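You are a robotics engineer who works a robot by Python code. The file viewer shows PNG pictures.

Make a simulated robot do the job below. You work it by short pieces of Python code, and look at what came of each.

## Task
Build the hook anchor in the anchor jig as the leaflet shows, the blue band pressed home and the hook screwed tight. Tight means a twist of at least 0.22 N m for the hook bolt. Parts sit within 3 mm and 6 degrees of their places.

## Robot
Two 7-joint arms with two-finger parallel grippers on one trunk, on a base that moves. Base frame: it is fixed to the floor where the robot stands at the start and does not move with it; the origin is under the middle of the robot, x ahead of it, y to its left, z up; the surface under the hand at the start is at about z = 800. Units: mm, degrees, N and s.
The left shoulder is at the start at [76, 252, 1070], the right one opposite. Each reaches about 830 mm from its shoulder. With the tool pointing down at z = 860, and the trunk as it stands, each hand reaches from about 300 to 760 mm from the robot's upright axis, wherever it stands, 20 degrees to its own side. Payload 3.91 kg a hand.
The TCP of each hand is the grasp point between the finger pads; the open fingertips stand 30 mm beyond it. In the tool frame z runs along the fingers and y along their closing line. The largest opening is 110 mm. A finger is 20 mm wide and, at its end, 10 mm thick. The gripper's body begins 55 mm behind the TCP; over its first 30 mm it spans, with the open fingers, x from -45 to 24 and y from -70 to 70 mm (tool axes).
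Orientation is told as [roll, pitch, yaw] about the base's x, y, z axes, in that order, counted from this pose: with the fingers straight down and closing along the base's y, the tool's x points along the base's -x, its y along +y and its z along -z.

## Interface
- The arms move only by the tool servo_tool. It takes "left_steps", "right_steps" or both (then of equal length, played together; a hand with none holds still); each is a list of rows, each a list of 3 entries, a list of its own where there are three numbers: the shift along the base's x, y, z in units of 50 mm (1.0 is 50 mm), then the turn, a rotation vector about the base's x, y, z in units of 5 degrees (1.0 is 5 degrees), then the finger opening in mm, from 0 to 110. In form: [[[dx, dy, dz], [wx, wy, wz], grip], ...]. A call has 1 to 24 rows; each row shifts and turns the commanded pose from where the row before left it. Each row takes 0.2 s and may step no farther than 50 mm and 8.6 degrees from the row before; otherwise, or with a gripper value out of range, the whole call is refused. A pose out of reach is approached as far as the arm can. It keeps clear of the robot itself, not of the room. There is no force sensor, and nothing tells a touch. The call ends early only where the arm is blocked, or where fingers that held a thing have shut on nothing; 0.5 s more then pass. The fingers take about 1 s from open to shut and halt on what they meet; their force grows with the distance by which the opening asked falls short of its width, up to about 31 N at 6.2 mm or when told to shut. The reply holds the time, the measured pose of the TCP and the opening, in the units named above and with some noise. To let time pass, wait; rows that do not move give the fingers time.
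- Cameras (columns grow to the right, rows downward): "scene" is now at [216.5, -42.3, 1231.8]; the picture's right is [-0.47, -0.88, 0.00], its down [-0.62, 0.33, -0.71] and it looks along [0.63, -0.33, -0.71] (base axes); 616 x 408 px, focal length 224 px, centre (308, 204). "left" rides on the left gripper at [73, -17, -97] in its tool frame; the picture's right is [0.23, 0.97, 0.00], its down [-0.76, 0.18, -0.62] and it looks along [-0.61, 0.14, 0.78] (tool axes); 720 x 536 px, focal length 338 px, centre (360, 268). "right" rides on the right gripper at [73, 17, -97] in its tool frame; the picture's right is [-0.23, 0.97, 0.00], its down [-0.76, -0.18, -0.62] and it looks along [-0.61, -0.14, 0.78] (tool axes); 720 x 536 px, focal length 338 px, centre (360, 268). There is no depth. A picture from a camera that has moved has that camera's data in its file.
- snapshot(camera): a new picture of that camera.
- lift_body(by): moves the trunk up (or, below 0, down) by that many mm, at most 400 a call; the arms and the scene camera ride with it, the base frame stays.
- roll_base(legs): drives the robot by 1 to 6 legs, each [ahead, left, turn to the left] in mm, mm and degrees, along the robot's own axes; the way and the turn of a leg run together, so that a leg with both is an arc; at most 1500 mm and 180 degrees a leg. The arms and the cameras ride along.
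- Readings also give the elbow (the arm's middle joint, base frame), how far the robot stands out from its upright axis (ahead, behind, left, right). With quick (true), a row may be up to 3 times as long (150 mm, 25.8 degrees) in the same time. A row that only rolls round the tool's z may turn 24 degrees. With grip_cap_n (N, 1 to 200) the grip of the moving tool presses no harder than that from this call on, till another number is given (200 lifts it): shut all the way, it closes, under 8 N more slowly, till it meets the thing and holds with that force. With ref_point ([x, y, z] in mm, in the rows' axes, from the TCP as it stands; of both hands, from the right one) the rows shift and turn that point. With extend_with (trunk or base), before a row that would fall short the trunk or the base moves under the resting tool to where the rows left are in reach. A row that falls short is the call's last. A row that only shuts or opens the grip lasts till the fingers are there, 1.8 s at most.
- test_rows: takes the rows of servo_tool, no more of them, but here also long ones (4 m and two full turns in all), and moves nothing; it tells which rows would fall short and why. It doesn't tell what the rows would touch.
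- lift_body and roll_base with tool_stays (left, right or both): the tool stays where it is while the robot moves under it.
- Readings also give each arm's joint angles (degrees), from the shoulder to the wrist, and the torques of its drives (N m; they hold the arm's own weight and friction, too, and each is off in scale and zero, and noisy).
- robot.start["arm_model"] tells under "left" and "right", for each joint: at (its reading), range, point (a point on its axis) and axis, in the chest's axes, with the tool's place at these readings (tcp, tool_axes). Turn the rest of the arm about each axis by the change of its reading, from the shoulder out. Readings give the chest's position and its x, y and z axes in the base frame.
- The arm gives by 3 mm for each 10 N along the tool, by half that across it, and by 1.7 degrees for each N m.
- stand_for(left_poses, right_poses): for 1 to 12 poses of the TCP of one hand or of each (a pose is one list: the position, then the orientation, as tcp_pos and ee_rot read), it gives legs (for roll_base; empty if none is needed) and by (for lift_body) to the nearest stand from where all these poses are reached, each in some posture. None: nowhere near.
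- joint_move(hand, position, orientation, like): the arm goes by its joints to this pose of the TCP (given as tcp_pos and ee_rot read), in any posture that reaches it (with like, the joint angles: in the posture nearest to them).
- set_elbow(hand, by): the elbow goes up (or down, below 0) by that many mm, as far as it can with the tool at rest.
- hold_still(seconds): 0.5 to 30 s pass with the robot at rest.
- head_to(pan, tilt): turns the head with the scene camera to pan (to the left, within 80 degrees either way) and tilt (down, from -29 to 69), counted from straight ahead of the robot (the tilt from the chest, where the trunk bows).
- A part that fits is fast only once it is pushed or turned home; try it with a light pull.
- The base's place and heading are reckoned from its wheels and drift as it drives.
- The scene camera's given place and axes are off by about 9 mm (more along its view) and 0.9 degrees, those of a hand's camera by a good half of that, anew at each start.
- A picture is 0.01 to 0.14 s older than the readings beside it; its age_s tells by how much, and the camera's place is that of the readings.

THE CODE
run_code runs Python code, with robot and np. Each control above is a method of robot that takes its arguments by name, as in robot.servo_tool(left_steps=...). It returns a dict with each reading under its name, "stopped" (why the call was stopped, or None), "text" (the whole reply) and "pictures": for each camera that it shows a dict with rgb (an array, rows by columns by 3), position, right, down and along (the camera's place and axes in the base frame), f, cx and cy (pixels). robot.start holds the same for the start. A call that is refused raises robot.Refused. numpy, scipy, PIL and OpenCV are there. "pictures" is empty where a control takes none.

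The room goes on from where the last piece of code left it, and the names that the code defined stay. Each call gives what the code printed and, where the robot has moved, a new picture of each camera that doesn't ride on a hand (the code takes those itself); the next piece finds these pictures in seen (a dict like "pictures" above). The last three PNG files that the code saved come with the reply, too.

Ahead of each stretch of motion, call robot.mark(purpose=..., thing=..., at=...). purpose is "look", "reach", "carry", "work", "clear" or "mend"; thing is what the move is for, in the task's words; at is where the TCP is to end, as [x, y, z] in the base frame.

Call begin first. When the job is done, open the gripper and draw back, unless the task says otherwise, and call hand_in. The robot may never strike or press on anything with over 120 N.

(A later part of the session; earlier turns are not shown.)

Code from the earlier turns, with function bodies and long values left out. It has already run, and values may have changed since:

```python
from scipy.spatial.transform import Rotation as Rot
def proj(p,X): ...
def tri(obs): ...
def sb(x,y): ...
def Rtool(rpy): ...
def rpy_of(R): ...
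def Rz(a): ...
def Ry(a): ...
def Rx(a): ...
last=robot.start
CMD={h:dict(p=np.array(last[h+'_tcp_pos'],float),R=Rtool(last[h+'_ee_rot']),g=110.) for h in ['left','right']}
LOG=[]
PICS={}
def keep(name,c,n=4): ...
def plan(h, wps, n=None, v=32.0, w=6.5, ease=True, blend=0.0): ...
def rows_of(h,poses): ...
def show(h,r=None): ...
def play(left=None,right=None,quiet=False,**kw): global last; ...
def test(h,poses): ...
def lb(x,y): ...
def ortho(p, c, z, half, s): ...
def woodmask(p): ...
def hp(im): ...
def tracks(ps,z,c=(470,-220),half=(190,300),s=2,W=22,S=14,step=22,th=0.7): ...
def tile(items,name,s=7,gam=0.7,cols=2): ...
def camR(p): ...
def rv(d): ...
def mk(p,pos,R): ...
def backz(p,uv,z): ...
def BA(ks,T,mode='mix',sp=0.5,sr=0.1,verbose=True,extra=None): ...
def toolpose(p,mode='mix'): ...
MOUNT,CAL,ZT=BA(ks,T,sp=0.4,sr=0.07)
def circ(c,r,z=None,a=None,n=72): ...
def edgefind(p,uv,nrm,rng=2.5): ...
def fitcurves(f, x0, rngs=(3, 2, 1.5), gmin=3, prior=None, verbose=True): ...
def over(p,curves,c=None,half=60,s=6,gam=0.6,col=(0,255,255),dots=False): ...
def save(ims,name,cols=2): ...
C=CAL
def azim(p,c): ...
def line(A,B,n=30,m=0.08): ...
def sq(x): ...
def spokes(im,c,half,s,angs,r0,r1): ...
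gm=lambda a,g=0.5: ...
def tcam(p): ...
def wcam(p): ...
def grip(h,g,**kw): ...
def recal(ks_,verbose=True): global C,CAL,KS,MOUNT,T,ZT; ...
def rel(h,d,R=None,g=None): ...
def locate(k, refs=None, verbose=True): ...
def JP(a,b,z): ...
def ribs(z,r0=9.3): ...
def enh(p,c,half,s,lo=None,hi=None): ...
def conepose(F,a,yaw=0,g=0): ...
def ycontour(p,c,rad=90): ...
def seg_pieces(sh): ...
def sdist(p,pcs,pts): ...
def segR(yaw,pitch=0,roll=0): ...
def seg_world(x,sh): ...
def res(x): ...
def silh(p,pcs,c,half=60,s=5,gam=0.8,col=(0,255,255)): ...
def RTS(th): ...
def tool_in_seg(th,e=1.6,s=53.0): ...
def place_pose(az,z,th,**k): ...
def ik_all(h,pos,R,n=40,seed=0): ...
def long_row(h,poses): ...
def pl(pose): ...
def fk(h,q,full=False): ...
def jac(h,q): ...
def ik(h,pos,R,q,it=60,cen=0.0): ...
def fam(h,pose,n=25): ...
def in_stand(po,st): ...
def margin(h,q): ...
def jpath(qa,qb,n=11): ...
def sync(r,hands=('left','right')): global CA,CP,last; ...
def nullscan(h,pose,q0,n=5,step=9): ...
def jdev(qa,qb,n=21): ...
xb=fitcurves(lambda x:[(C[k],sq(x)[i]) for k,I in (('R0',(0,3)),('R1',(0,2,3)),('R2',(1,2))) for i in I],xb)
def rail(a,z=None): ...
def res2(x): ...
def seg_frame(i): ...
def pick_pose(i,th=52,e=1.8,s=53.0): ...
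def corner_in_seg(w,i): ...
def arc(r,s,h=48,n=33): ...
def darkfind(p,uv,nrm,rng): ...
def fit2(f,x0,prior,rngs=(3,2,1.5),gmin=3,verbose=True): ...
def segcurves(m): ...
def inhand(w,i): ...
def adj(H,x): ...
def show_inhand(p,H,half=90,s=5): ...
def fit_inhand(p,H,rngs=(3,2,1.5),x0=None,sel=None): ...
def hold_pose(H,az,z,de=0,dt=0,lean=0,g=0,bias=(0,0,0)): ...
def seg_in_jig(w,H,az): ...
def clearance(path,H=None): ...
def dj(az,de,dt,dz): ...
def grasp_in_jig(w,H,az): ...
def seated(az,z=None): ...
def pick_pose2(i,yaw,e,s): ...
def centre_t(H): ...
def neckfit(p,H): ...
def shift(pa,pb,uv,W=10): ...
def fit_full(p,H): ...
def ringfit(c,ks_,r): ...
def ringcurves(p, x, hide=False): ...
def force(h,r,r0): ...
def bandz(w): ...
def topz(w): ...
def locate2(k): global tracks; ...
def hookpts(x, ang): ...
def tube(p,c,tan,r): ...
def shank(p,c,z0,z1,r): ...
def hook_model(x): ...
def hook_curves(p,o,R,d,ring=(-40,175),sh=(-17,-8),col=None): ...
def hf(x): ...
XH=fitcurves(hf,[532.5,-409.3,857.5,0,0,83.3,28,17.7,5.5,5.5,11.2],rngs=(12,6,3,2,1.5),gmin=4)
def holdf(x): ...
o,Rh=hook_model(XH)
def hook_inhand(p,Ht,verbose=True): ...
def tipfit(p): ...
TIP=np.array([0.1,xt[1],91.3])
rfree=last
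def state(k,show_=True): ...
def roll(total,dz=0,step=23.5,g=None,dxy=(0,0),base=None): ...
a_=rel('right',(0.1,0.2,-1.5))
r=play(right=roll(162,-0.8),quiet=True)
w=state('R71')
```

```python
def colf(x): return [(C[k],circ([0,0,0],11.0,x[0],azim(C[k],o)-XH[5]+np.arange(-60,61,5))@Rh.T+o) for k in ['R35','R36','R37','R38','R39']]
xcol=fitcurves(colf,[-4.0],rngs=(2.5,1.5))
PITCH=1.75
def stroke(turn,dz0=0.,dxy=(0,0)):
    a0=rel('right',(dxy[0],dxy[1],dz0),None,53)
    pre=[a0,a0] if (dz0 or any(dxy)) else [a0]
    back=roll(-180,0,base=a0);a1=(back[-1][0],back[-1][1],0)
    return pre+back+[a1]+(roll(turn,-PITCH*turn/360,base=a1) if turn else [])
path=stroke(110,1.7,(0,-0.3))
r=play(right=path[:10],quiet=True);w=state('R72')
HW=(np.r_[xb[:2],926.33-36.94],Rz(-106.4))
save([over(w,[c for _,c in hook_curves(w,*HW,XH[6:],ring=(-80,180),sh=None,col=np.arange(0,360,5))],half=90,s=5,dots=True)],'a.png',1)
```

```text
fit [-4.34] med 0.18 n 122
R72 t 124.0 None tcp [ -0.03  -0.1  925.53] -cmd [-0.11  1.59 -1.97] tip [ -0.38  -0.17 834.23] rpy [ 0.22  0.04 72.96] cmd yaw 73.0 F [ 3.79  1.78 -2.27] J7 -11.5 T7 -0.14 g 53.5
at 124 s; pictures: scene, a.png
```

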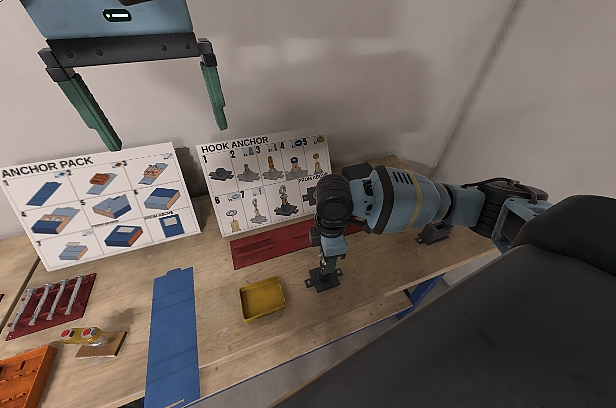

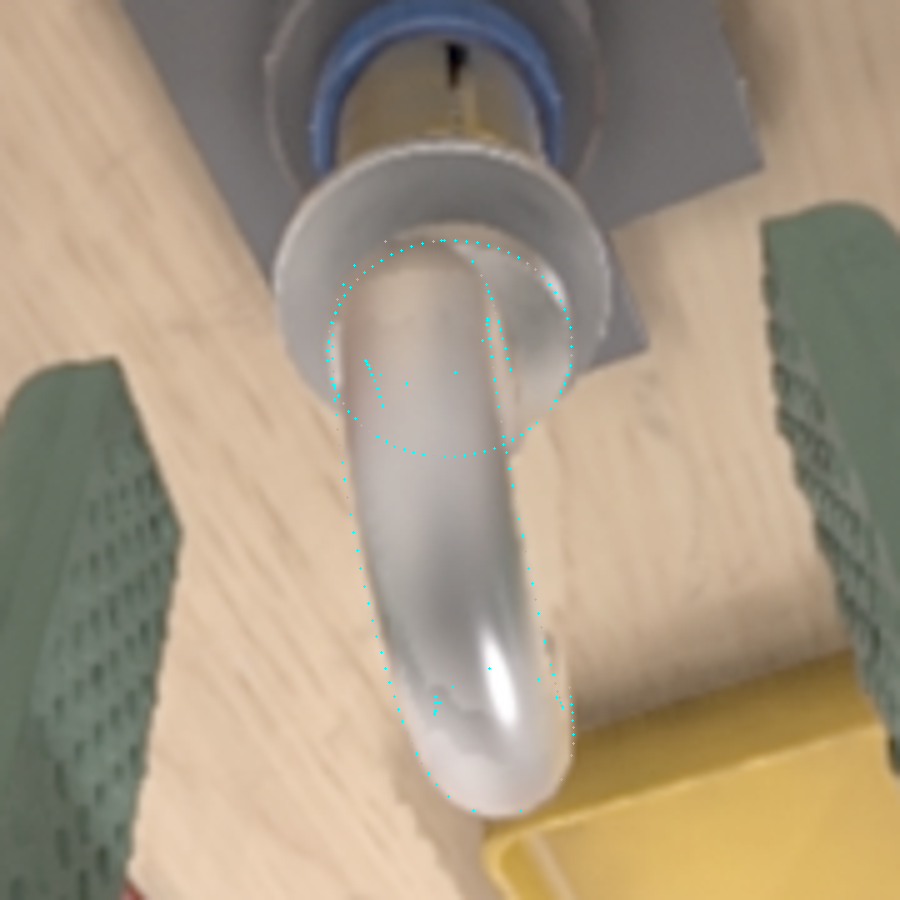

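```python
TURN=0
def free_ok(w):
    lag=np.degrees(Rot.from_matrix(w['tR']@CMD['right']['R'].T).as_rotvec())[2]
    return (not last['stopped']) and abs(lag)<2 and abs(last['right_joint torques'][6]+0.05)<0.2 and last['right_gripper_width']<11.3
r=play(right=path[10:],quiet=True);TURN+=110;w=state('R73')
n_=74
for i in range(4):
    if not free_ok(w): break
    r=play(right=stroke(180),quiet=True);TURN+=180;w=state('R%d'%n_);n_+=1
def collar_z(w,z0):
    a=azim(w,xb)
    return fitcurves(lambda x:[(w,circ(xb,11.0,x[0],a+np.arange(-55,25,4))),(w,circ(xb,16,x[1],a+np.arange(-70,71,4)))],[z0,875.8],rngs=(2.5,1.5))
print(TURN,885.05-PITCH*TURN/360);collar_z(w,885.05-PITCH*TURN/360)
tile([(PICS['R%d'%k],(300,120,440,330)) for k in (73,n_-2,n_-1)],'a.png',4,0.8,3)
```

```text
R73 t 126.1 None tcp [  0.14  -0.01 925.2 ] -cmd [ 0.06  1.68 -1.77] tip [ -0.26   0.33 833.9 ] rpy [  0.05   0.27 -36.5 ] cmd yaw -37.0 F [ 3.37  1.69 -1.74] J7 95.0 T7 -0.01 g 10.9
R74 t 131.6 None tcp [  0.24  -0.29 924.23] -cmd [ 0.17  1.4  -1.86] tip [ -0.11   0.11 832.93] rpy [  0.09   0.26 -36.48] cmd yaw -37.0 F [ 4.99  1.48 -3.43] J7 95.0 T7 0.0 g 10.9
R75 t 136.8 None tcp [  0.26  -0.23 923.57] -cmd [ 0.18  1.47 -1.64] tip [  0.08  -0.01 832.27] rpy [  0.07   0.11 -36.08] cmd yaw -37.0 F [ 5.57  2.31 -2.81] J7 95.1 T7 -0.08 g 10.9
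R76 t 142.1 None tcp [  0.02  -0.28 922.89] -cmd [-0.06  1.42 -1.45] tip [ -0.46   0.4  831.59] rpy [  0.18   0.43 -36.45] cmd yaw -37.0 F [ 4.35  2.3  -2.08] J7 95.1 T7 -0.03 g 10.9
R77 t 147.3 None tcp [ -0.16  -0.08 921.9 ] -cmd [-0.24  1.61 -1.57] tip [ -0.48   0.3  830.6 ] rpy [  0.1    0.24 -35.86] cmd yaw -37.0 F [ 3.83  1.49 -2.18] J7 95.0 T7 -0.01 g 10.9
830 881.0152777777778
fit [881.54 877.92] med 0.19 n 47
at 147 s; pictures: scene, a.png
```

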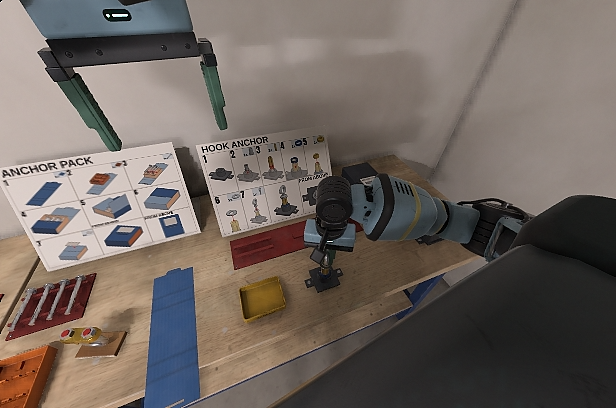

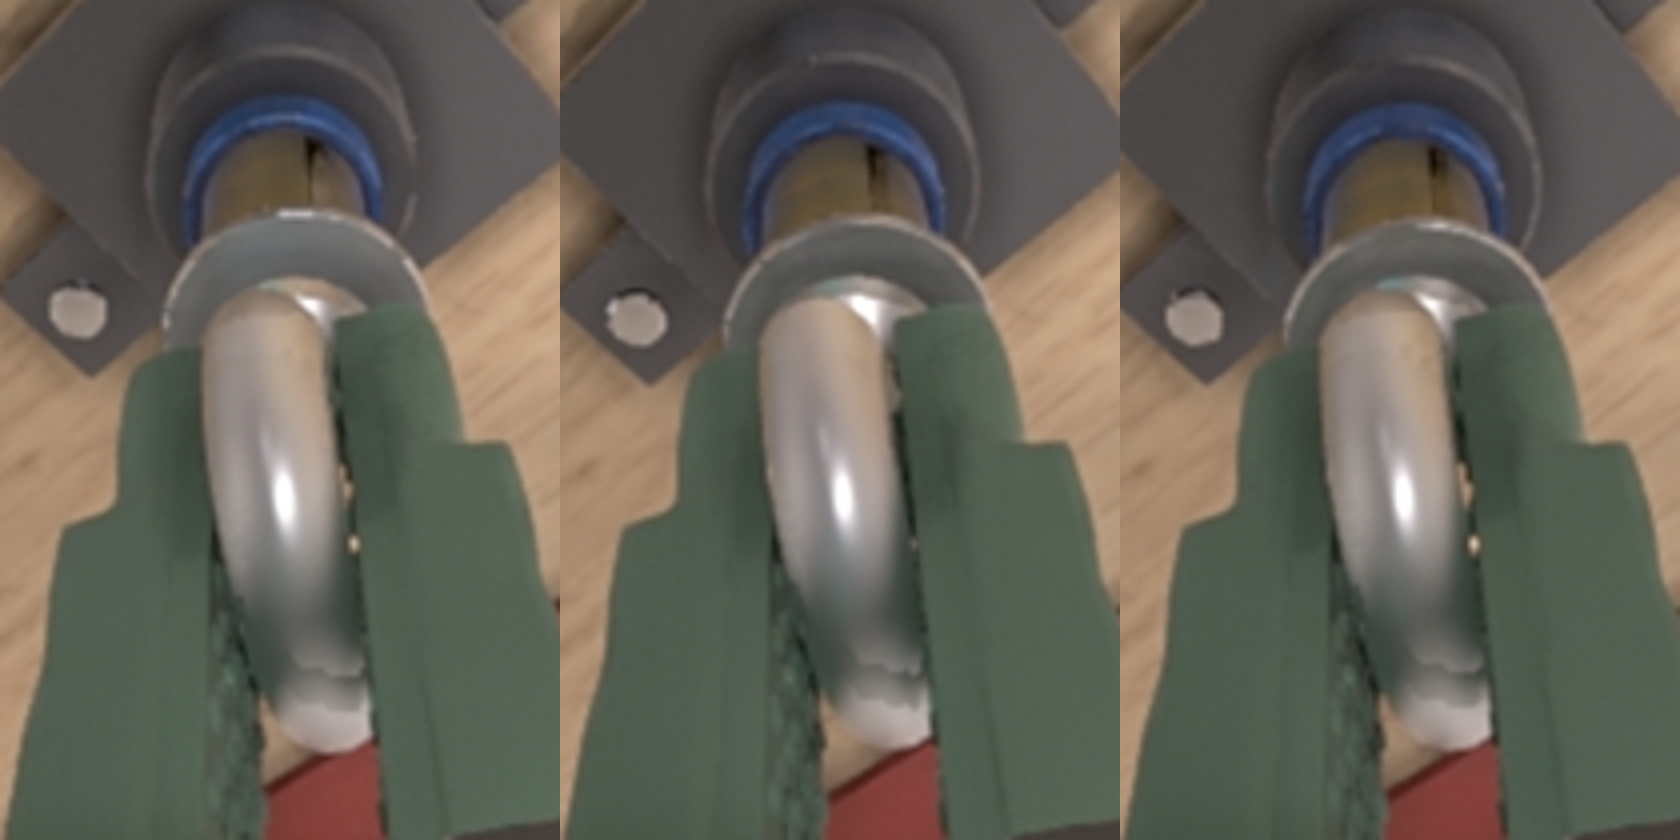

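```python
for i in range(2):
    if not free_ok(w): break
    r=play(right=stroke(180),quiet=True);TURN+=180;w=state('R%d'%n_);n_+=1
def hookz(w,yaw,z0):
    def f(x):
        d=XH[6:].copy();d[2]=5.45;return hook_curves(w,np.array([x[0],x[1],x[2]]),Rz(yaw+x[3]),d,ring=(10,170),sh=None)
    return fitcurves(f,[*xb[:2],z0,0],rngs=(3,2,1.5),prior=[.15,.15,3,5])
hookz(CAL['R71'],-106.4,889.4);hookz(CAL['R72'],-106.4,889.4)
for k,tn in ((76,650),(77,830),(78,1010),(79,1190)):
    if 'R%d'%k in CAL: print(k,889.39-PITCH*tn/360,end=' ');hookz(CAL['R%d'%k],-106.4-tn,889.39-PITCH*tn/360);collar_z(CAL['R%d'%k],885.05-PITCH*tn/360)
tile([(PICS['R%d'%k],(300,120,440,330)) for k in (77,n_-2,n_-1)],'a.png',4,0.8,3)
```

```text
R78 t 153.2 None tcp [  0.05  -0.12 921.38] -cmd [-0.03  1.57 -1.21] tip [ -0.26   0.32 830.08] rpy [  0.13   0.25 -36.08] cmd yaw -37.0 F [ 4.3   1.7  -2.81] J7 95.3 T7 -0.07 g 10.9
R79 t 158.4 None tcp [  0.29  -0.   920.65] -cmd [ 0.21  1.69 -1.06] tip [ -0.04   0.26 829.35] rpy [  0.04   0.2  -35.77] cmd yaw -37.0 F [ 3.24  1.88 -1.52] J7 95.0 T7 -0.07 g 10.9
fit [ 380.12 -235.01  890.98   -2.58] med 0.51 n 65
fit [ 380.73 -234.66  888.36   -0.14] med 0.13 n 71
76 886.2302777777778 fit [ 380.07 -236.31  888.04    0.21] med 0.32 n 66
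fit [882.8  876.75] med 0.11 n 39
77 885.3552777777778 fit [ 379.95 -236.27  886.25    0.66] med 0.25 n 70
fit [881.54 877.92] med 0.19 n 47
78 884.4802777777778 fit [ 380.11 -236.19  886.46    0.16] med 0.25 n 59
fit [880.78 878.05] med 0.21 n 47
79 883.6052777777778 fit [ 380.19 -235.8   885.94    0.82] med 0.32 n 62
fit [879.76 877.33] med 0.25 n 42
at 158 s; pictures: scene, a.png
```

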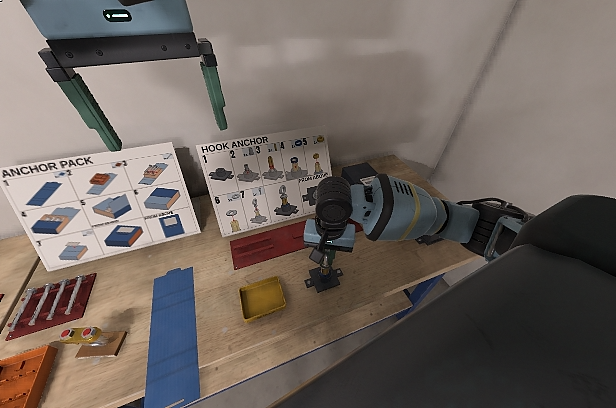

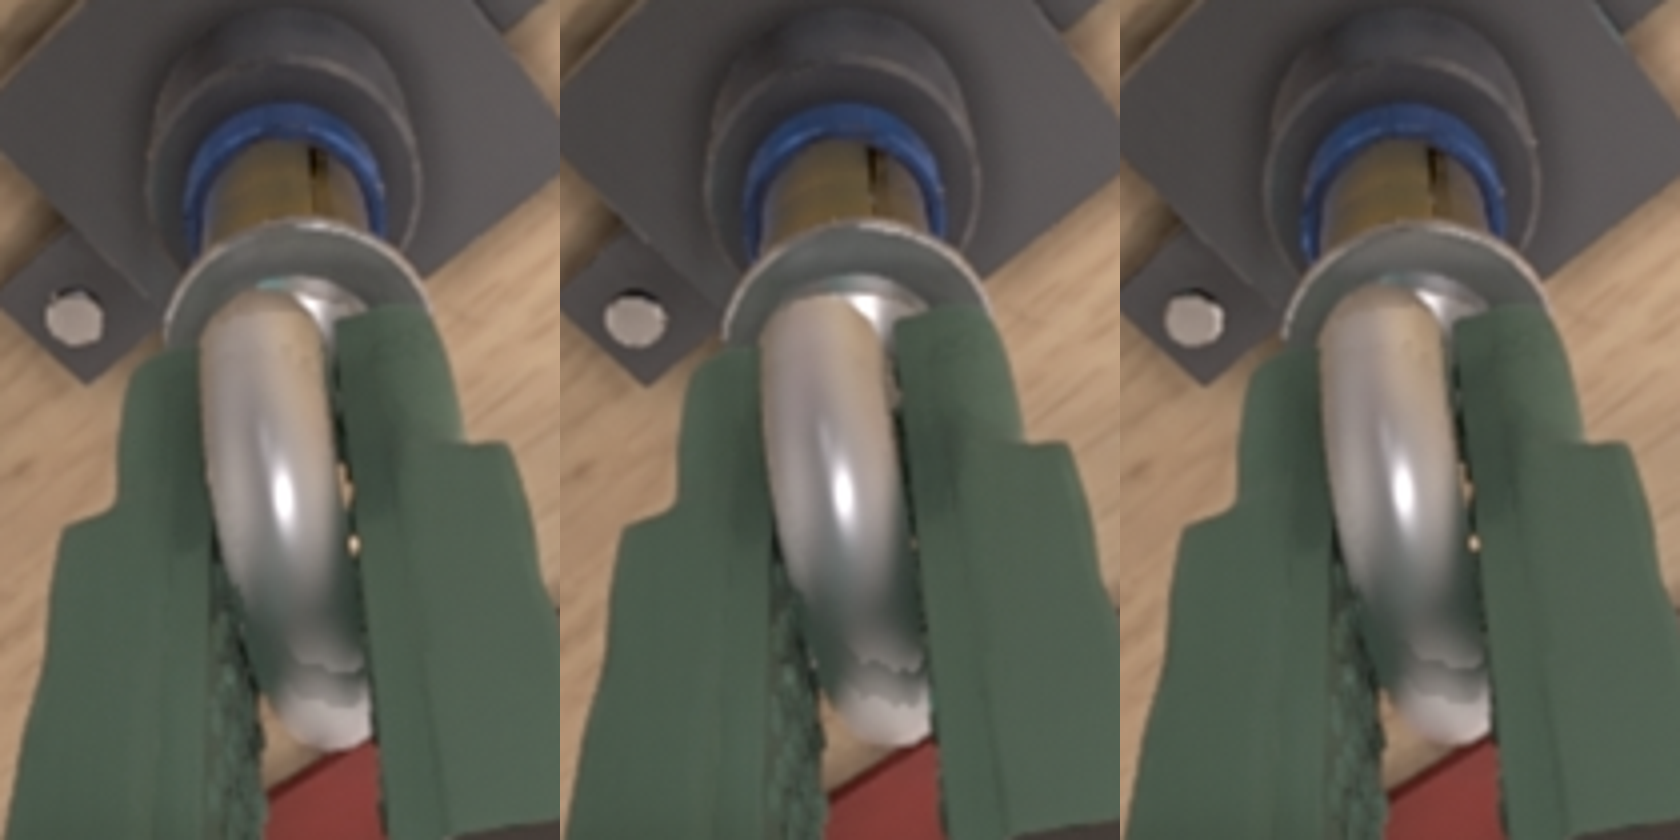

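```python
r=play(right=stroke(92),quiet=True);TURN+=92;w=state('R%d'%n_);n_+=1
def soft(): return last['right_joint torques'][6]<0.09 and last['right_gripper_width']<11.15
for i in range(4):
    if not (free_ok(w) and soft()): break
    r=play(right=roll(22,-PITCH*22/360),quiet=True);TURN+=22;w=state('R%d'%n_);n_+=1
print(TURN);collar_z(w,885.05-PITCH*TURN/360)
tile([(PICS['R%d'%k],(300,120,440,330)) for k in (78,n_-2,n_-1)],'a.png',4,0.8,3)
```

```text
R80 t 162.9 None tcp [ -0.01   0.28 920.17] -cmd [-0.08  1.97 -1.1 ] tip [ -0.28  -0.05 828.87] rpy [ 0.02  0.21 51.3 ] cmd yaw 51.0 F [ 3.48  1.36 -1.71] J7 10.3 T7 -0.07 g 10.9
R81 t 163.7 None tcp [  0.19   0.17 920.01] -cmd [ 0.11  1.87 -1.15] tip [ -0.25   0.03 828.71] rpy [ 0.08  0.22 29.11] cmd yaw 29.0 F [ 1.38  0.87 -0.7 ] J7 31.6 T7 -0.03 g 10.9
R82 t 164.4 None tcp [  0.21   0.13 919.9 ] -cmd [ 0.13  1.83 -1.16] tip [ -0.23   0.13 828.6 ] rpy [0.05 0.22 7.04] cmd yaw 7.0 F [ 3.62  1.47 -2.59] J7 52.5 T7 -0.02 g 10.9
R83 t 165.0 None tcp [  0.3   0.1 919.8] -cmd [ 0.22  1.79 -1.15] tip [ -0.14   0.23 828.5 ] rpy [  0.04   0.23 -13.71] cmd yaw -15.0 F [ 3.37  1.66 -1.84] J7 74.0 T7 -0.03 g 10.9
R84 t 165.7 None tcp [  0.25  -0.18 919.7 ] -cmd [ 0.17  1.51 -1.14] tip [ -0.1    0.21 828.4 ] rpy [  0.09   0.26 -36.71] cmd yaw -37.0 F [ 4.17  1.81 -1.68] J7 95.3 T7 0.02 g 10.9
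1370
fit [878.87 877.59] med 0.21 n 46
at 166 s; pictures: scene, a.png
```

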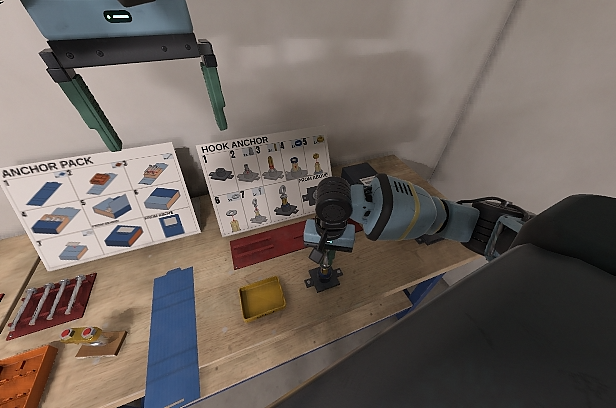

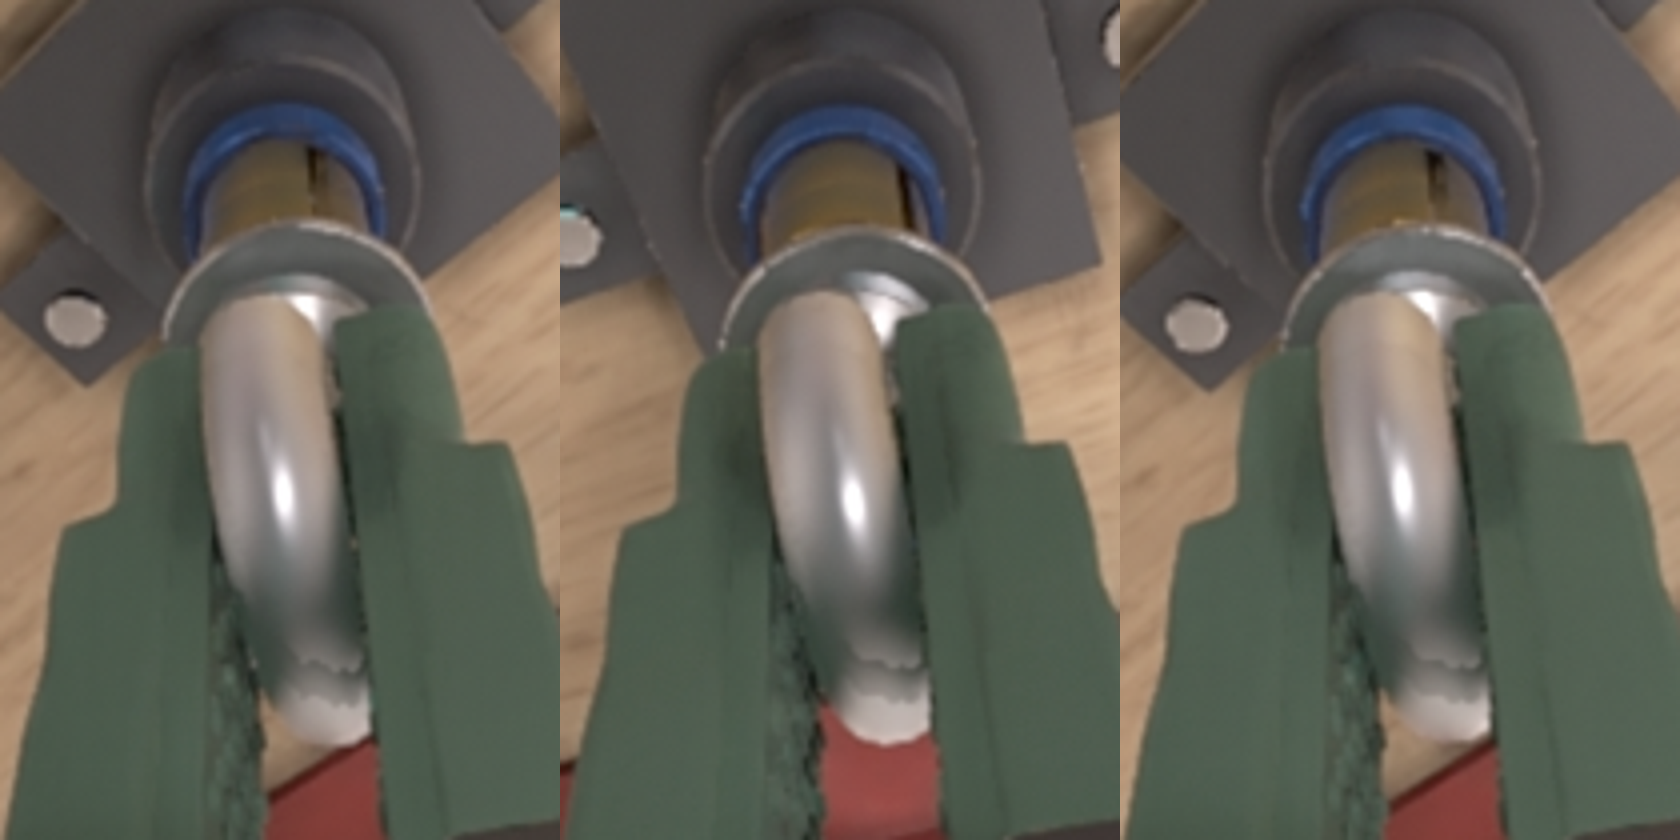

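```python
for i in range(10):
    if not (free_ok(w) and soft()): break
    r=play(right=stroke(22) if i==2 else roll(22,-PITCH*22/360),quiet=True);TURN+=22;w=state('R%d'%n_);n_+=1
print(TURN);collar_z(w,878.6)
tile([(PICS['R%d'%k],(300,120,440,330)) for k in (84,n_-2,n_-1)],'a.png',4,0.8,3)
```

```text
R85 t 166.2 None tcp [  0.3   -0.25 919.59] -cmd [ 0.22  1.44 -1.14] tip [  0.02   0.23 828.29] rpy [  0.03   0.29 -57.73] cmd yaw -59.0 F [ 2.84  1.76 -0.72] J7 115.9 T7 -0.1 g 10.9
R86 t 166.9 None tcp [  0.23  -0.32 919.46] -cmd [ 0.15  1.38 -1.17] tip [  0.11   0.19 828.16] rpy [ -0.     0.26 -80.73] cmd yaw -81.0 F [ 5.01  1.69 -1.67] J7 137.5 T7 0.0 g 10.9
R87 t 170.7 None tcp [ -0.33   0.22 919.53] -cmd [-0.41  1.92 -0.99] tip [ -0.31   0.09 828.23] rpy [-0.    0.02 77.72] cmd yaw 77.0 F [ 0.98  0.55 -0.05] J7 -15.1 T7 -0.01 g 10.9
R88 t 171.4 None tcp [ -0.08   0.33 919.44] -cmd [-0.16  2.03 -0.97] tip [ -0.2    0.2  828.14] rpy [ 0.04  0.05 55.35] cmd yaw 55.0 F [ 1.77  1.01 -0.16] J7 6.4 T7 -0.03 g 10.9
R89 t 172.0 None tcp [ -0.07  -0.07 919.29] -cmd [-0.15  1.62 -1.01] tip [ -0.09   0.13 827.99] rpy [ 0.14 -0.12 33.35] cmd yaw 33.0 F [ 5.52  4.26 -4.1 ] J7 27.5 T7 0.04 g 10.9
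R90 t 172.6 None tcp [  0.01   0.09 919.28] -cmd [-0.07  1.78 -0.92] tip [ -0.09   0.1  827.98] rpy [ 0.04 -0.01 12.03] cmd yaw 11.0 F [ 5.09  5.25 -2.86] J7 48.5 T7 0.35 g 10.9
1502
fit [879.3  876.17] med 0.36 n 30
at 173 s; pictures: scene, a.png
```

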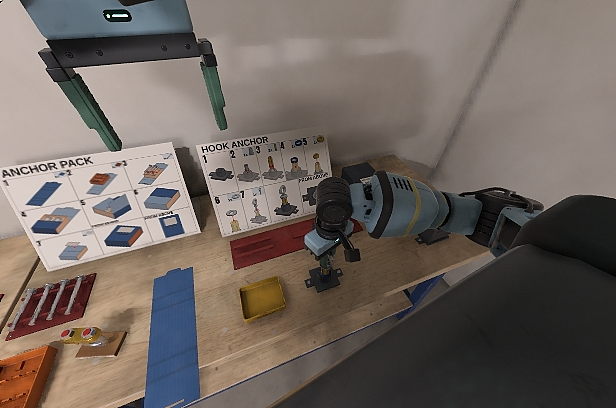

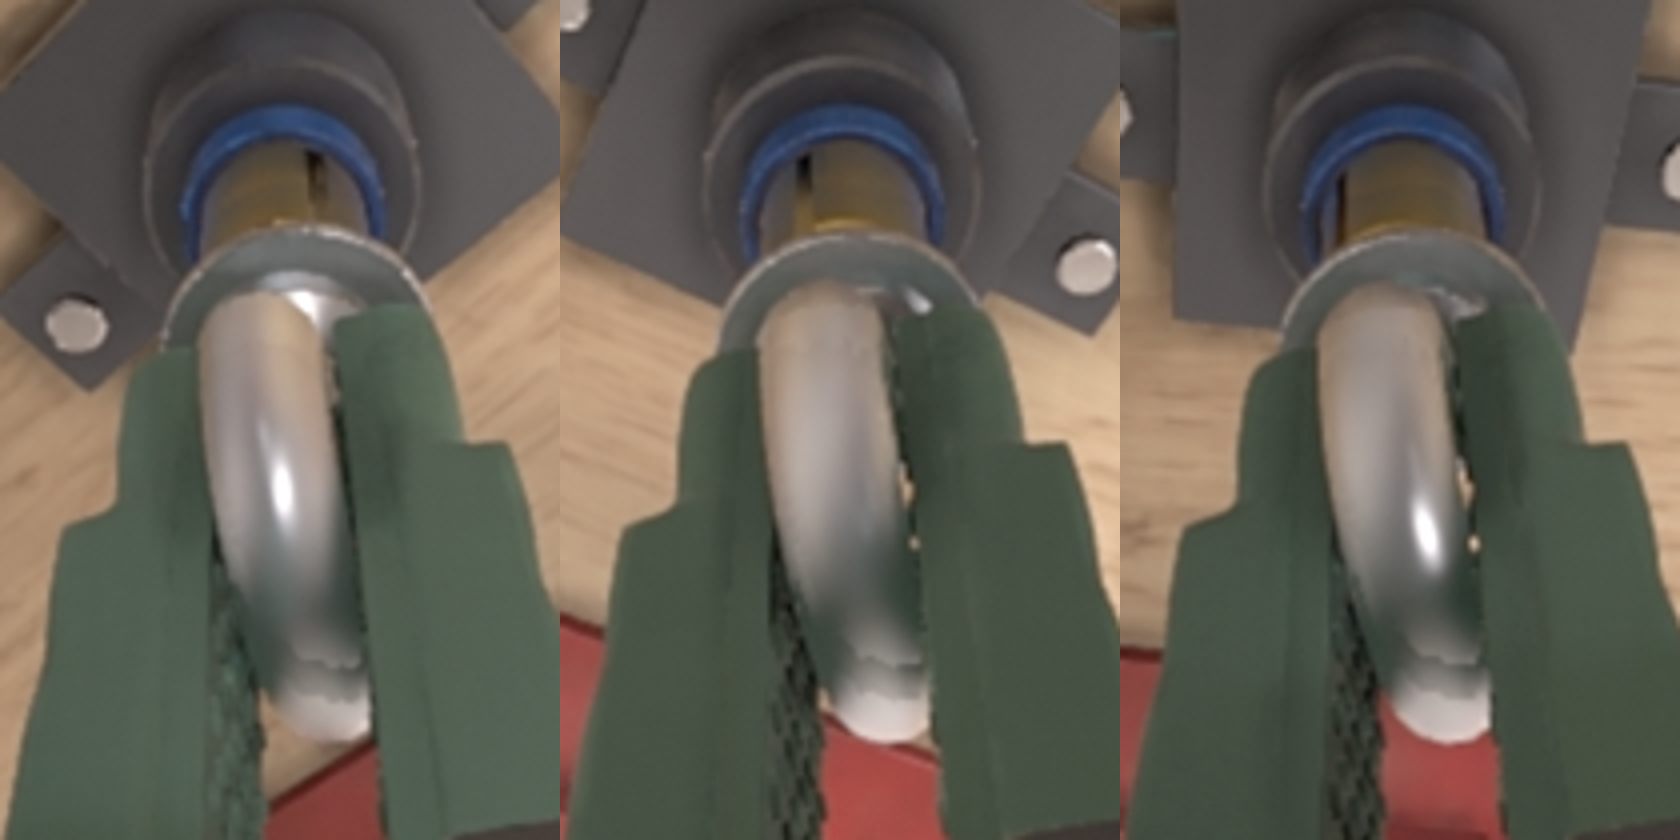

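```python
base7=np.mean([l['right_joint torques'][6] for l,c in LOG[-20:-2]]);print('free torque',base7)
r=play(right=roll(6,0,step=3),quiet=True);TURN+=6;w=state('R%d'%n_);n_+=1
print('twist',last['right_joint torques'][6]-base7)
for k in (89,90,91): hookz(CAL['R%d'%k],rpy_of(CAL['R%d'%k]['tR'])[2]+180,883)
tile([(PICS['R%d'%k],(300,120,440,330)) for k in (89,90,91)],'a.png',4,0.8,3)
```

```text
free torque -0.03666666666666667
R91 t 173.2 None tcp [ -0.12  -0.1  919.21] -cmd [-0.2   1.6  -0.99] tip [ -0.04  -0.05 827.91] rpy [ 0.05 -0.12  7.26] cmd yaw 5.0 F [ 4.28  1.76 -1.87] J7 53.9 T7 0.42 g 11.0
twist 0.45666666666666667
fit [ 380.15 -236.4   882.63   -0.15] med 0.3 n 70
fit [ 380.09 -236.18  882.62    0.72] med 0.29 n 66
fit [ 378.98 -236.42  883.35    0.47] med 0.21 n 65
at 173 s; pictures: scene, a.png
```

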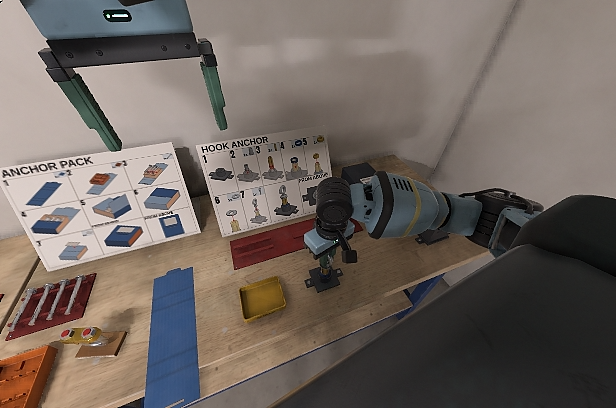

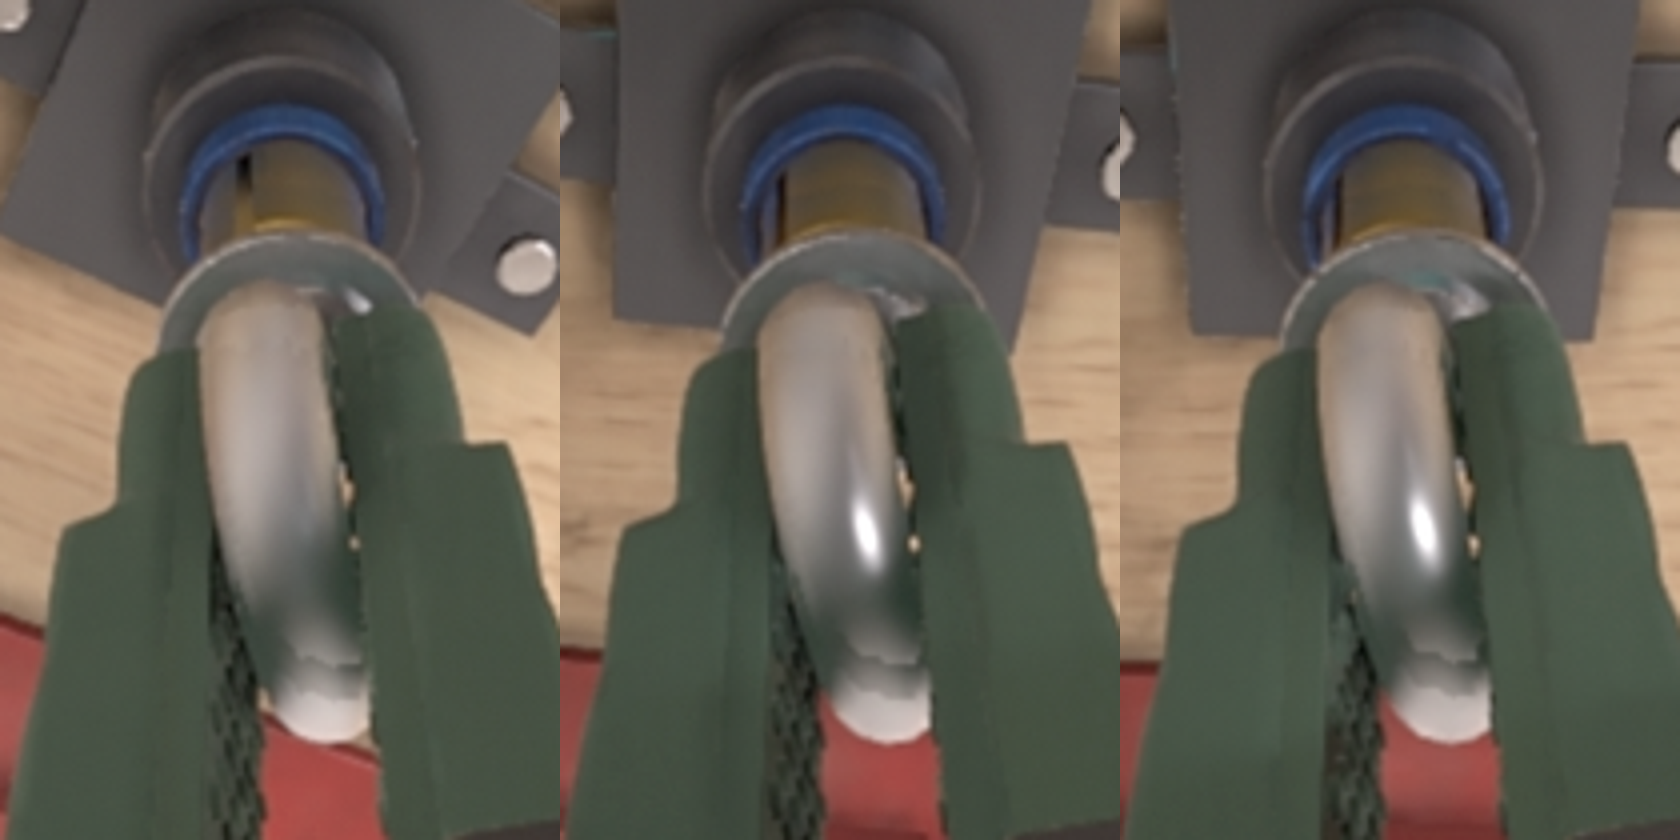

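```python
print(CMD['right'][0] if not isinstance(CMD['right'],dict) else CMD['right'])
import inspect
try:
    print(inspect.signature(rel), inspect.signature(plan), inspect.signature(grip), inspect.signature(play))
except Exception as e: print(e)
pth=plan('right',[rel('right',(0,0,60),None,53),rel('right',(0,-50,130),None,80)],v=25,blend=0.6)
print(len(pth))
for q in pth: print(np.round(q[0],1), q[2])
print(test('right',pth))
```

```text
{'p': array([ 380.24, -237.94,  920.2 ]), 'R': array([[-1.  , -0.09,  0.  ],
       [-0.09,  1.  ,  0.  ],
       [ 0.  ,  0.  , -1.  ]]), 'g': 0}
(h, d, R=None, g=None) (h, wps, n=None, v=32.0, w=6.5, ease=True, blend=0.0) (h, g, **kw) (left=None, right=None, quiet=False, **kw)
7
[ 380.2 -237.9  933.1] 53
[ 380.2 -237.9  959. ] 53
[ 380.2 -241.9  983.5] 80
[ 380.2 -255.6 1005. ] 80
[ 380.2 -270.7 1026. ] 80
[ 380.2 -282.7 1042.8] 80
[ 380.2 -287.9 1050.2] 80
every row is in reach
at 173 s; pictures: scene
```

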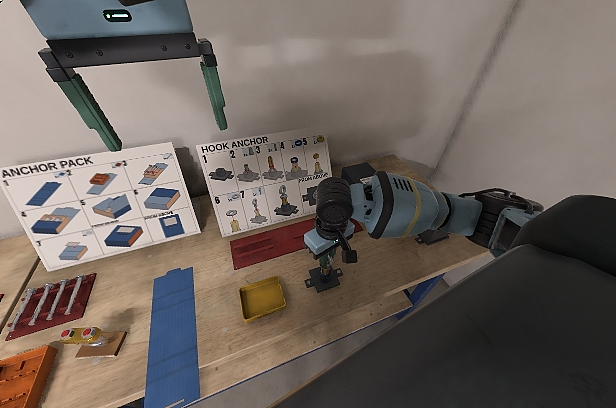

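```python
robot.mark(purpose='clear',thing='hook bolt',at=[380,-288,1050])
grip('right',53)
keep('R92','right')
play(right=plan('right',[rel('right',(0,0,60),None,53),rel('right',(0,-50,130),None,80)],v=25,blend=0.6))
print(last['text'][:900])
from PIL import Image
r=robot.snapshot(camera='right'); pr=r['pictures']['right']
Image.fromarray(pr['rgb']).save('fin_right.png')
r=robot.snapshot(camera='scene'); ps=r['pictures']['scene']
Image.fromarray(ps['rgb']).crop((270,220,390,310)).resize((960,720),Image.LANCZOS).save('fin_scene.png')
try:
    print(state('R92'))
except Exception as e: print('state',e)
```

```text
right t 173.9 stop None pos [381.5, -236.8, 919.7] err [ 1.26  1.14 -0.5 ] rot [0.2, 0.2, 5.0] rerr [ 0.18  0.22 -0.  ] g 53.5
   q [59.5, 49.6, -63.7, 116.4, 63.9, -94.6, 54.6] tq [13.19, 4.27, 7.47, 3.53, -0.13, -0.14, -0.04] elbow [201.7, -489.5, 1101.1]
right t 175.8 stop None pos [382.4, -286.5, 1049.4] err [ 2.16  1.44 -0.8 ] rot [0.1, 0.1, 5.0] rerr [ 0.09  0.11 -0.  ] g 80.2
   q [73.6, 58.8, -58.2, 121.2, 82.2, -103.7, 52.6] tq [13.07, 3.54, 8.25, 2.06, -0.1, -0.2, 0.0] elbow [197.7, -524.6, 1168.3]
t: 175.8
left_tcp_pos: [431.1, -14.0, 1298.8]
left_ee_rot: [0.0, 0.0, 0.0]
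left_gripper_width: 110.0
left_joint angles: [119.0, 3.9, -70.8, 73.1, -77.5, 114.1, -105.0]
left_joint torques: [19.6, 2.52, 7.08, -1.28, -0.06, -0.02, 0.0]
left_elbow: [329.7, 246.9, 1360.8]
right_tcp_pos: [382.4, -286.5, 1049.4]
right_ee_rot: [0.1, 0.1, 5.0]
right_gripper_width: 80.2
right_joint angles: [73.6, 58.8, -58.2, 121.2, 82.2, -103.7, 52.6]
right_joint torques: [13.07, 3.54, 8.25, 2.06, -0.1, -0.2, 0.0]
right_elbow: [197.7, -524.6, 1168.3]
right joints allow a turn about the tool's z of: [120.0, -220.0]
trunk travel left (down, up): [-498.0, 16.0]
robot x, y, heading: [0.6, -3.4, -0.0]
stands out: [477.0, 280.0, 320.0, 599.0]
chest position: [-2.3, 0.5, 1250.2]
chest axes: [[0.9815, 0.0, -0.1915], [0.0, 1.0, 0.0], [0.1915, 0.0, 0.9815]]
head pan, tilt: [-27.9, 45.0]
R92 t 175.8 None tcp [   1.25  -50.31 1050.6 ] -cmd [1.17 1.38 0.41] tip [  1.1  -50.12 959.3 ] rpy [0.15 0.02 4.94] cmd yaw 5.0 F [-0.99  0.89  1.68] J7 52.6 T7 0.0 g 80.2
{'position': array([ 305.47, -281.51, 1149.49]), 'right': array([ 0.14,  0.99, -0.  ]), 'down': array([ 0.78, -0.11,  0.62]), 'along': array([ 0.61, -0.09, -0.79]), 'f': 338.1, 'cx': 360.0, 'cy': 268.0, 'age_s': 0.13, 'rgb': array([[[152, 117,  90],
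        [157, 121,  93],
        [159, 123,  95],
        ...,
        [225, 179, 143],
        [226, 181, 145],
        [228, 183, 146]],

       [[150, 114,  87],
        [152, 116,  88],
        [153, 117,  88],
        ...,
        [228, 183, 147],
        [229, 185, 148],
        [230, 185, 148]],

       [[153, 117,  89],
        [154, 119,  90],
        [155, 119,  90],
        ...,
        [228, 184, 147],
        [228, 183, 147],
        [228, 182, 146]],

       ...,

       [[196, 176, 162],
        [196, 176, 162],
        [196, 177, 163],
        ...,
        [ 94, 105, 109],
        [ 95, 106, 110],
        [ 94, 105, 110]],

       [[195, 175, 162],
        [196, 176, 163],
        [196, 176, 163],
        ...,
        [ 94, 106, 109],
        [ 95, 106, 111],
        [ 97, 107, 112]],

       [[195, 175, 163],
        [195, 175, 163],
        [195, 176, 163],
        ...,
        [ 94, 105, 109],
        [ 96, 106, 111],
        [ 96, 107, 111]]], shape=(536, 720, 3), dtype=uint8), 'cam': 'right', 'tcp': array([ 382.4, -286.5, 1049.4]), 'rot': array([0.1, 0.1, 5. ]), 'g': 80.2, 'q': array([  73.6,   58.8,  -58.2,  121.2,   82.2, -103.7,   52.6]), 'cmdp': array([ 380.24, -287.94, 1050.2 ]), 'cmdR': array([[-1.  , -0.09,  0.  ],
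       [-0.09,  1.  ,  0.  ],
       [ 0.  ,  0.  , -1.  ]]), 'tp': array([ 381.41, -286.56, 1050.6 ]), 'tR': array([[-1.  , -0.09, -0.  ],
       [-0.09,  1.  ,  0.  ],
       [ 0.  ,  0.  , -1.  ]])}
at 176 s; pictures: scene, fin_right.png, fin_scene.png
```

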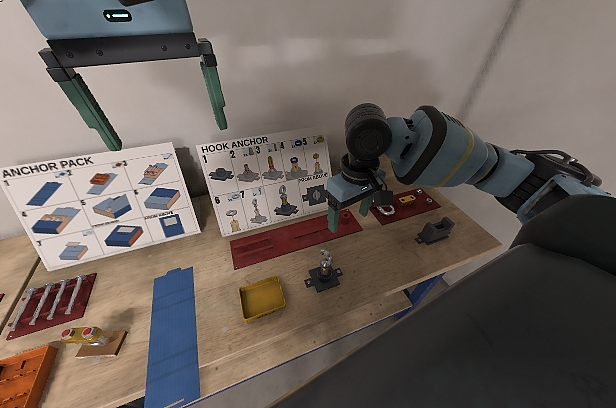

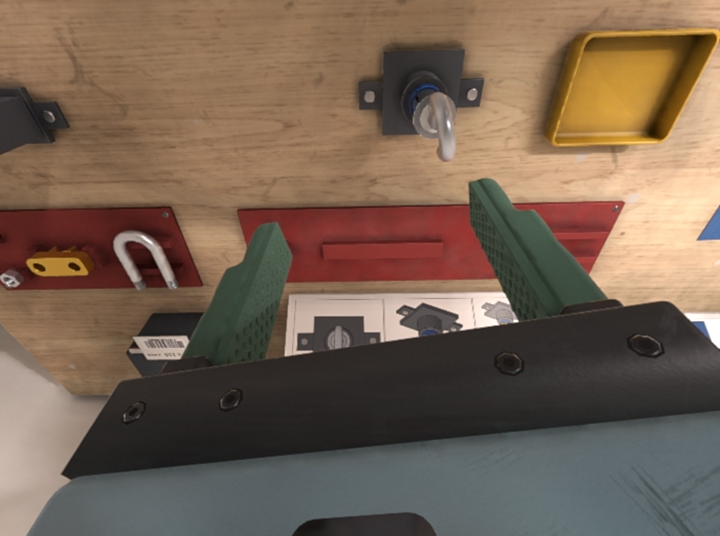

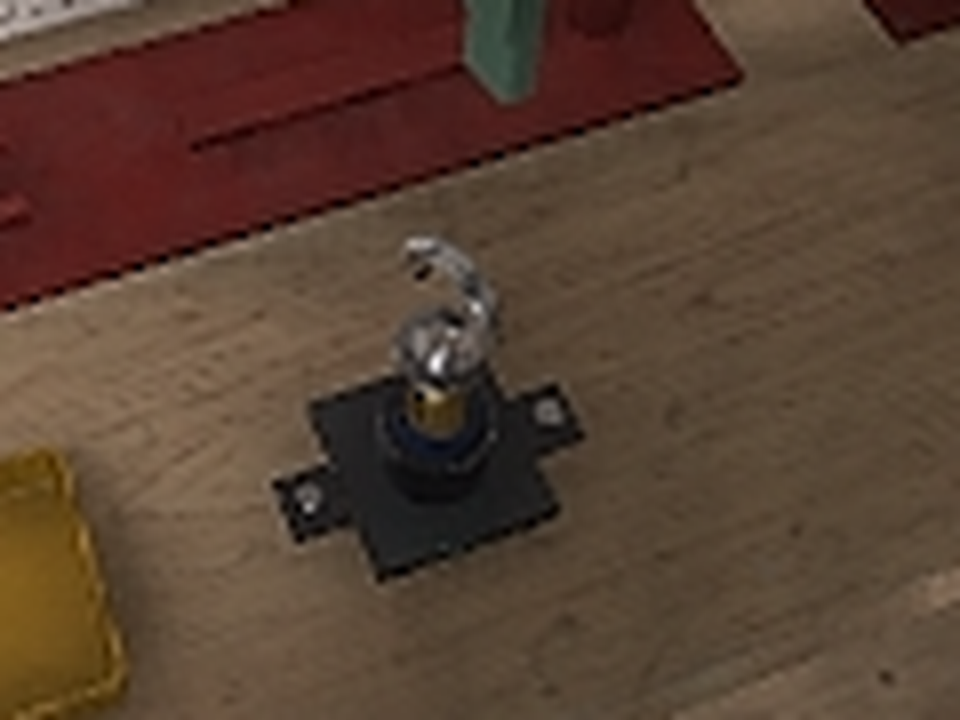

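```python
from PIL import Image, ImageDraw
acc=[]
for i in range(5):
    r=robot.snapshot(camera='right'); pr=r['pictures']['right']; acc.append(pr['rgb'].astype(float))
im=np.mean(acc,0)
box=(350,30,500,175); s=7
I=Image.fromarray((255*(im/255)**0.7).astype(np.uint8)).crop(box).resize(((box[2]-box[0])*s,(box[3]-box[1])*s),Image.LANCZOS)
I.save('fin_a.png')
def pj(p,X):
    d=np.asarray(X)-np.asarray(p['position']); z=d@np.asarray(p['along'])
    return p['cx']+p['f']*(d@np.asarray(p['right']))/z, p['cy']+p['f']*(d@np.asarray(p['down']))/z
J=I.copy(); D=ImageDraw.Draw(J)
for z,rad,c in [(831.5,17,'lime'),(878.6,14,'red')]:
    pts=[pj(pr,(xb[0]+rad*np.cos(a),xb[1]+rad*np.sin(a),z)) for a in np.linspace(0,2*np.pi,60)]
    D.line([((u-box[0])*s,(v-box[1])*s) for u,v in pts],fill=c,width=1)
    print(z,pj(pr,(xb[0],xb[1],z)))
J.save('fin_b.png')
```

```text
831.5 (np.float64(418.0573627589907), np.float64(99.93902032142472))
878.6 (np.float64(426.6508931306948), np.float64(114.67872888142858))
at 176 s; pictures: fin_a.png, fin_b.png
```

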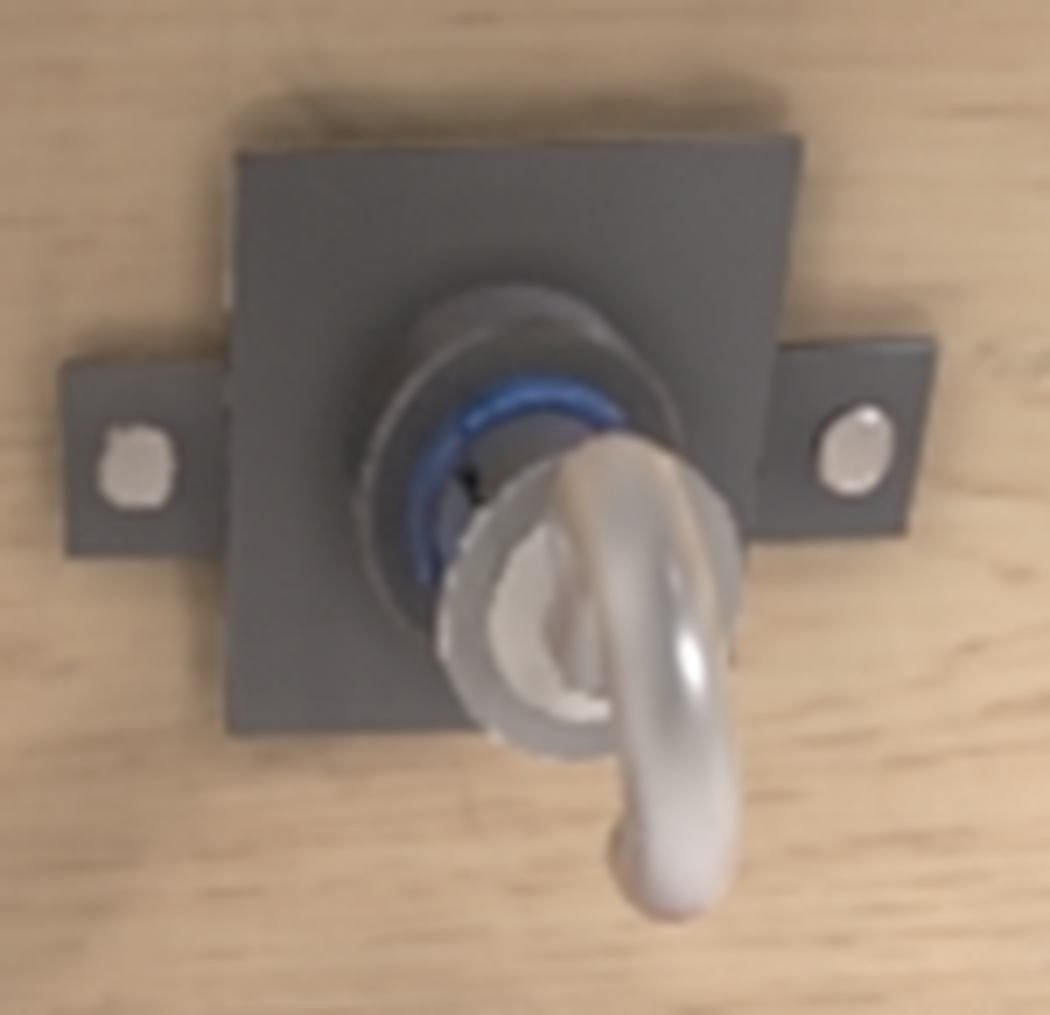

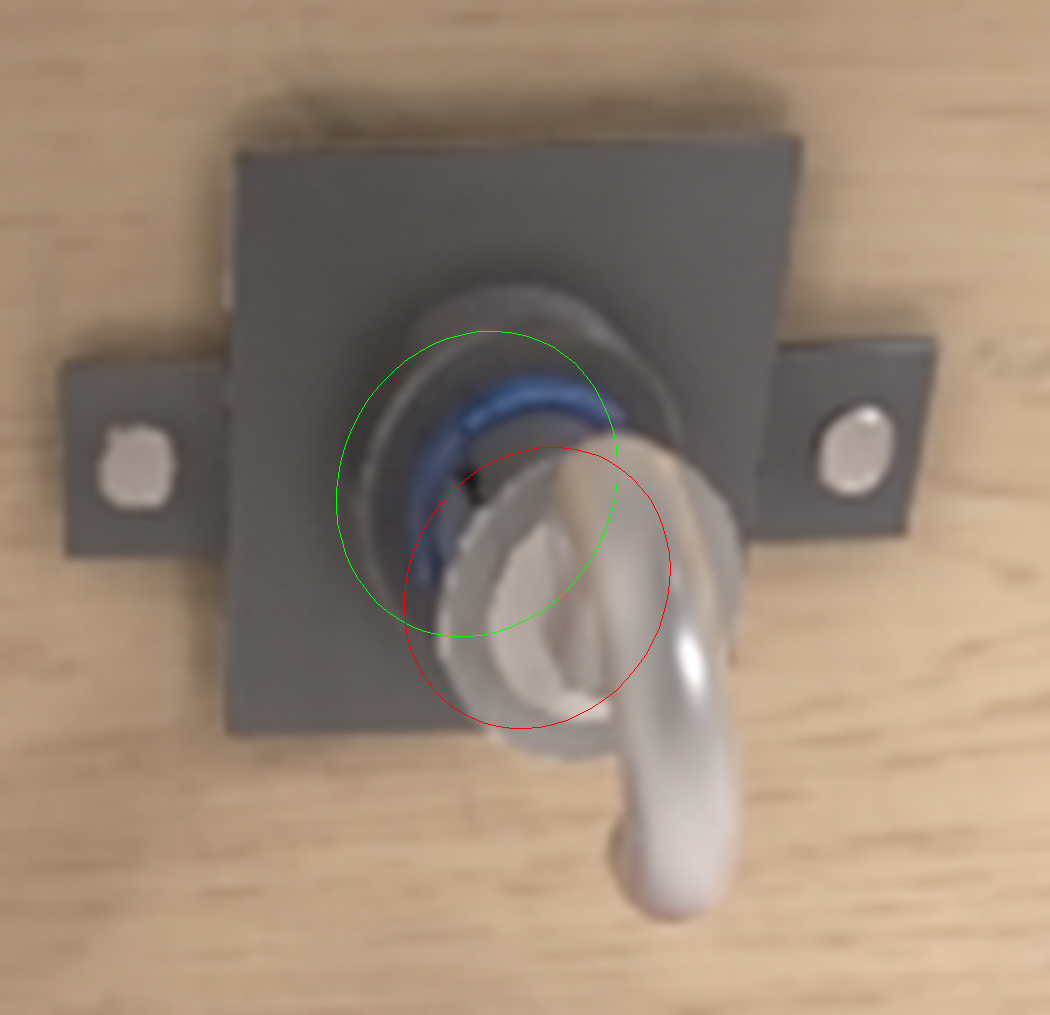

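Request:
hand_in()

```text
Handed in.
```

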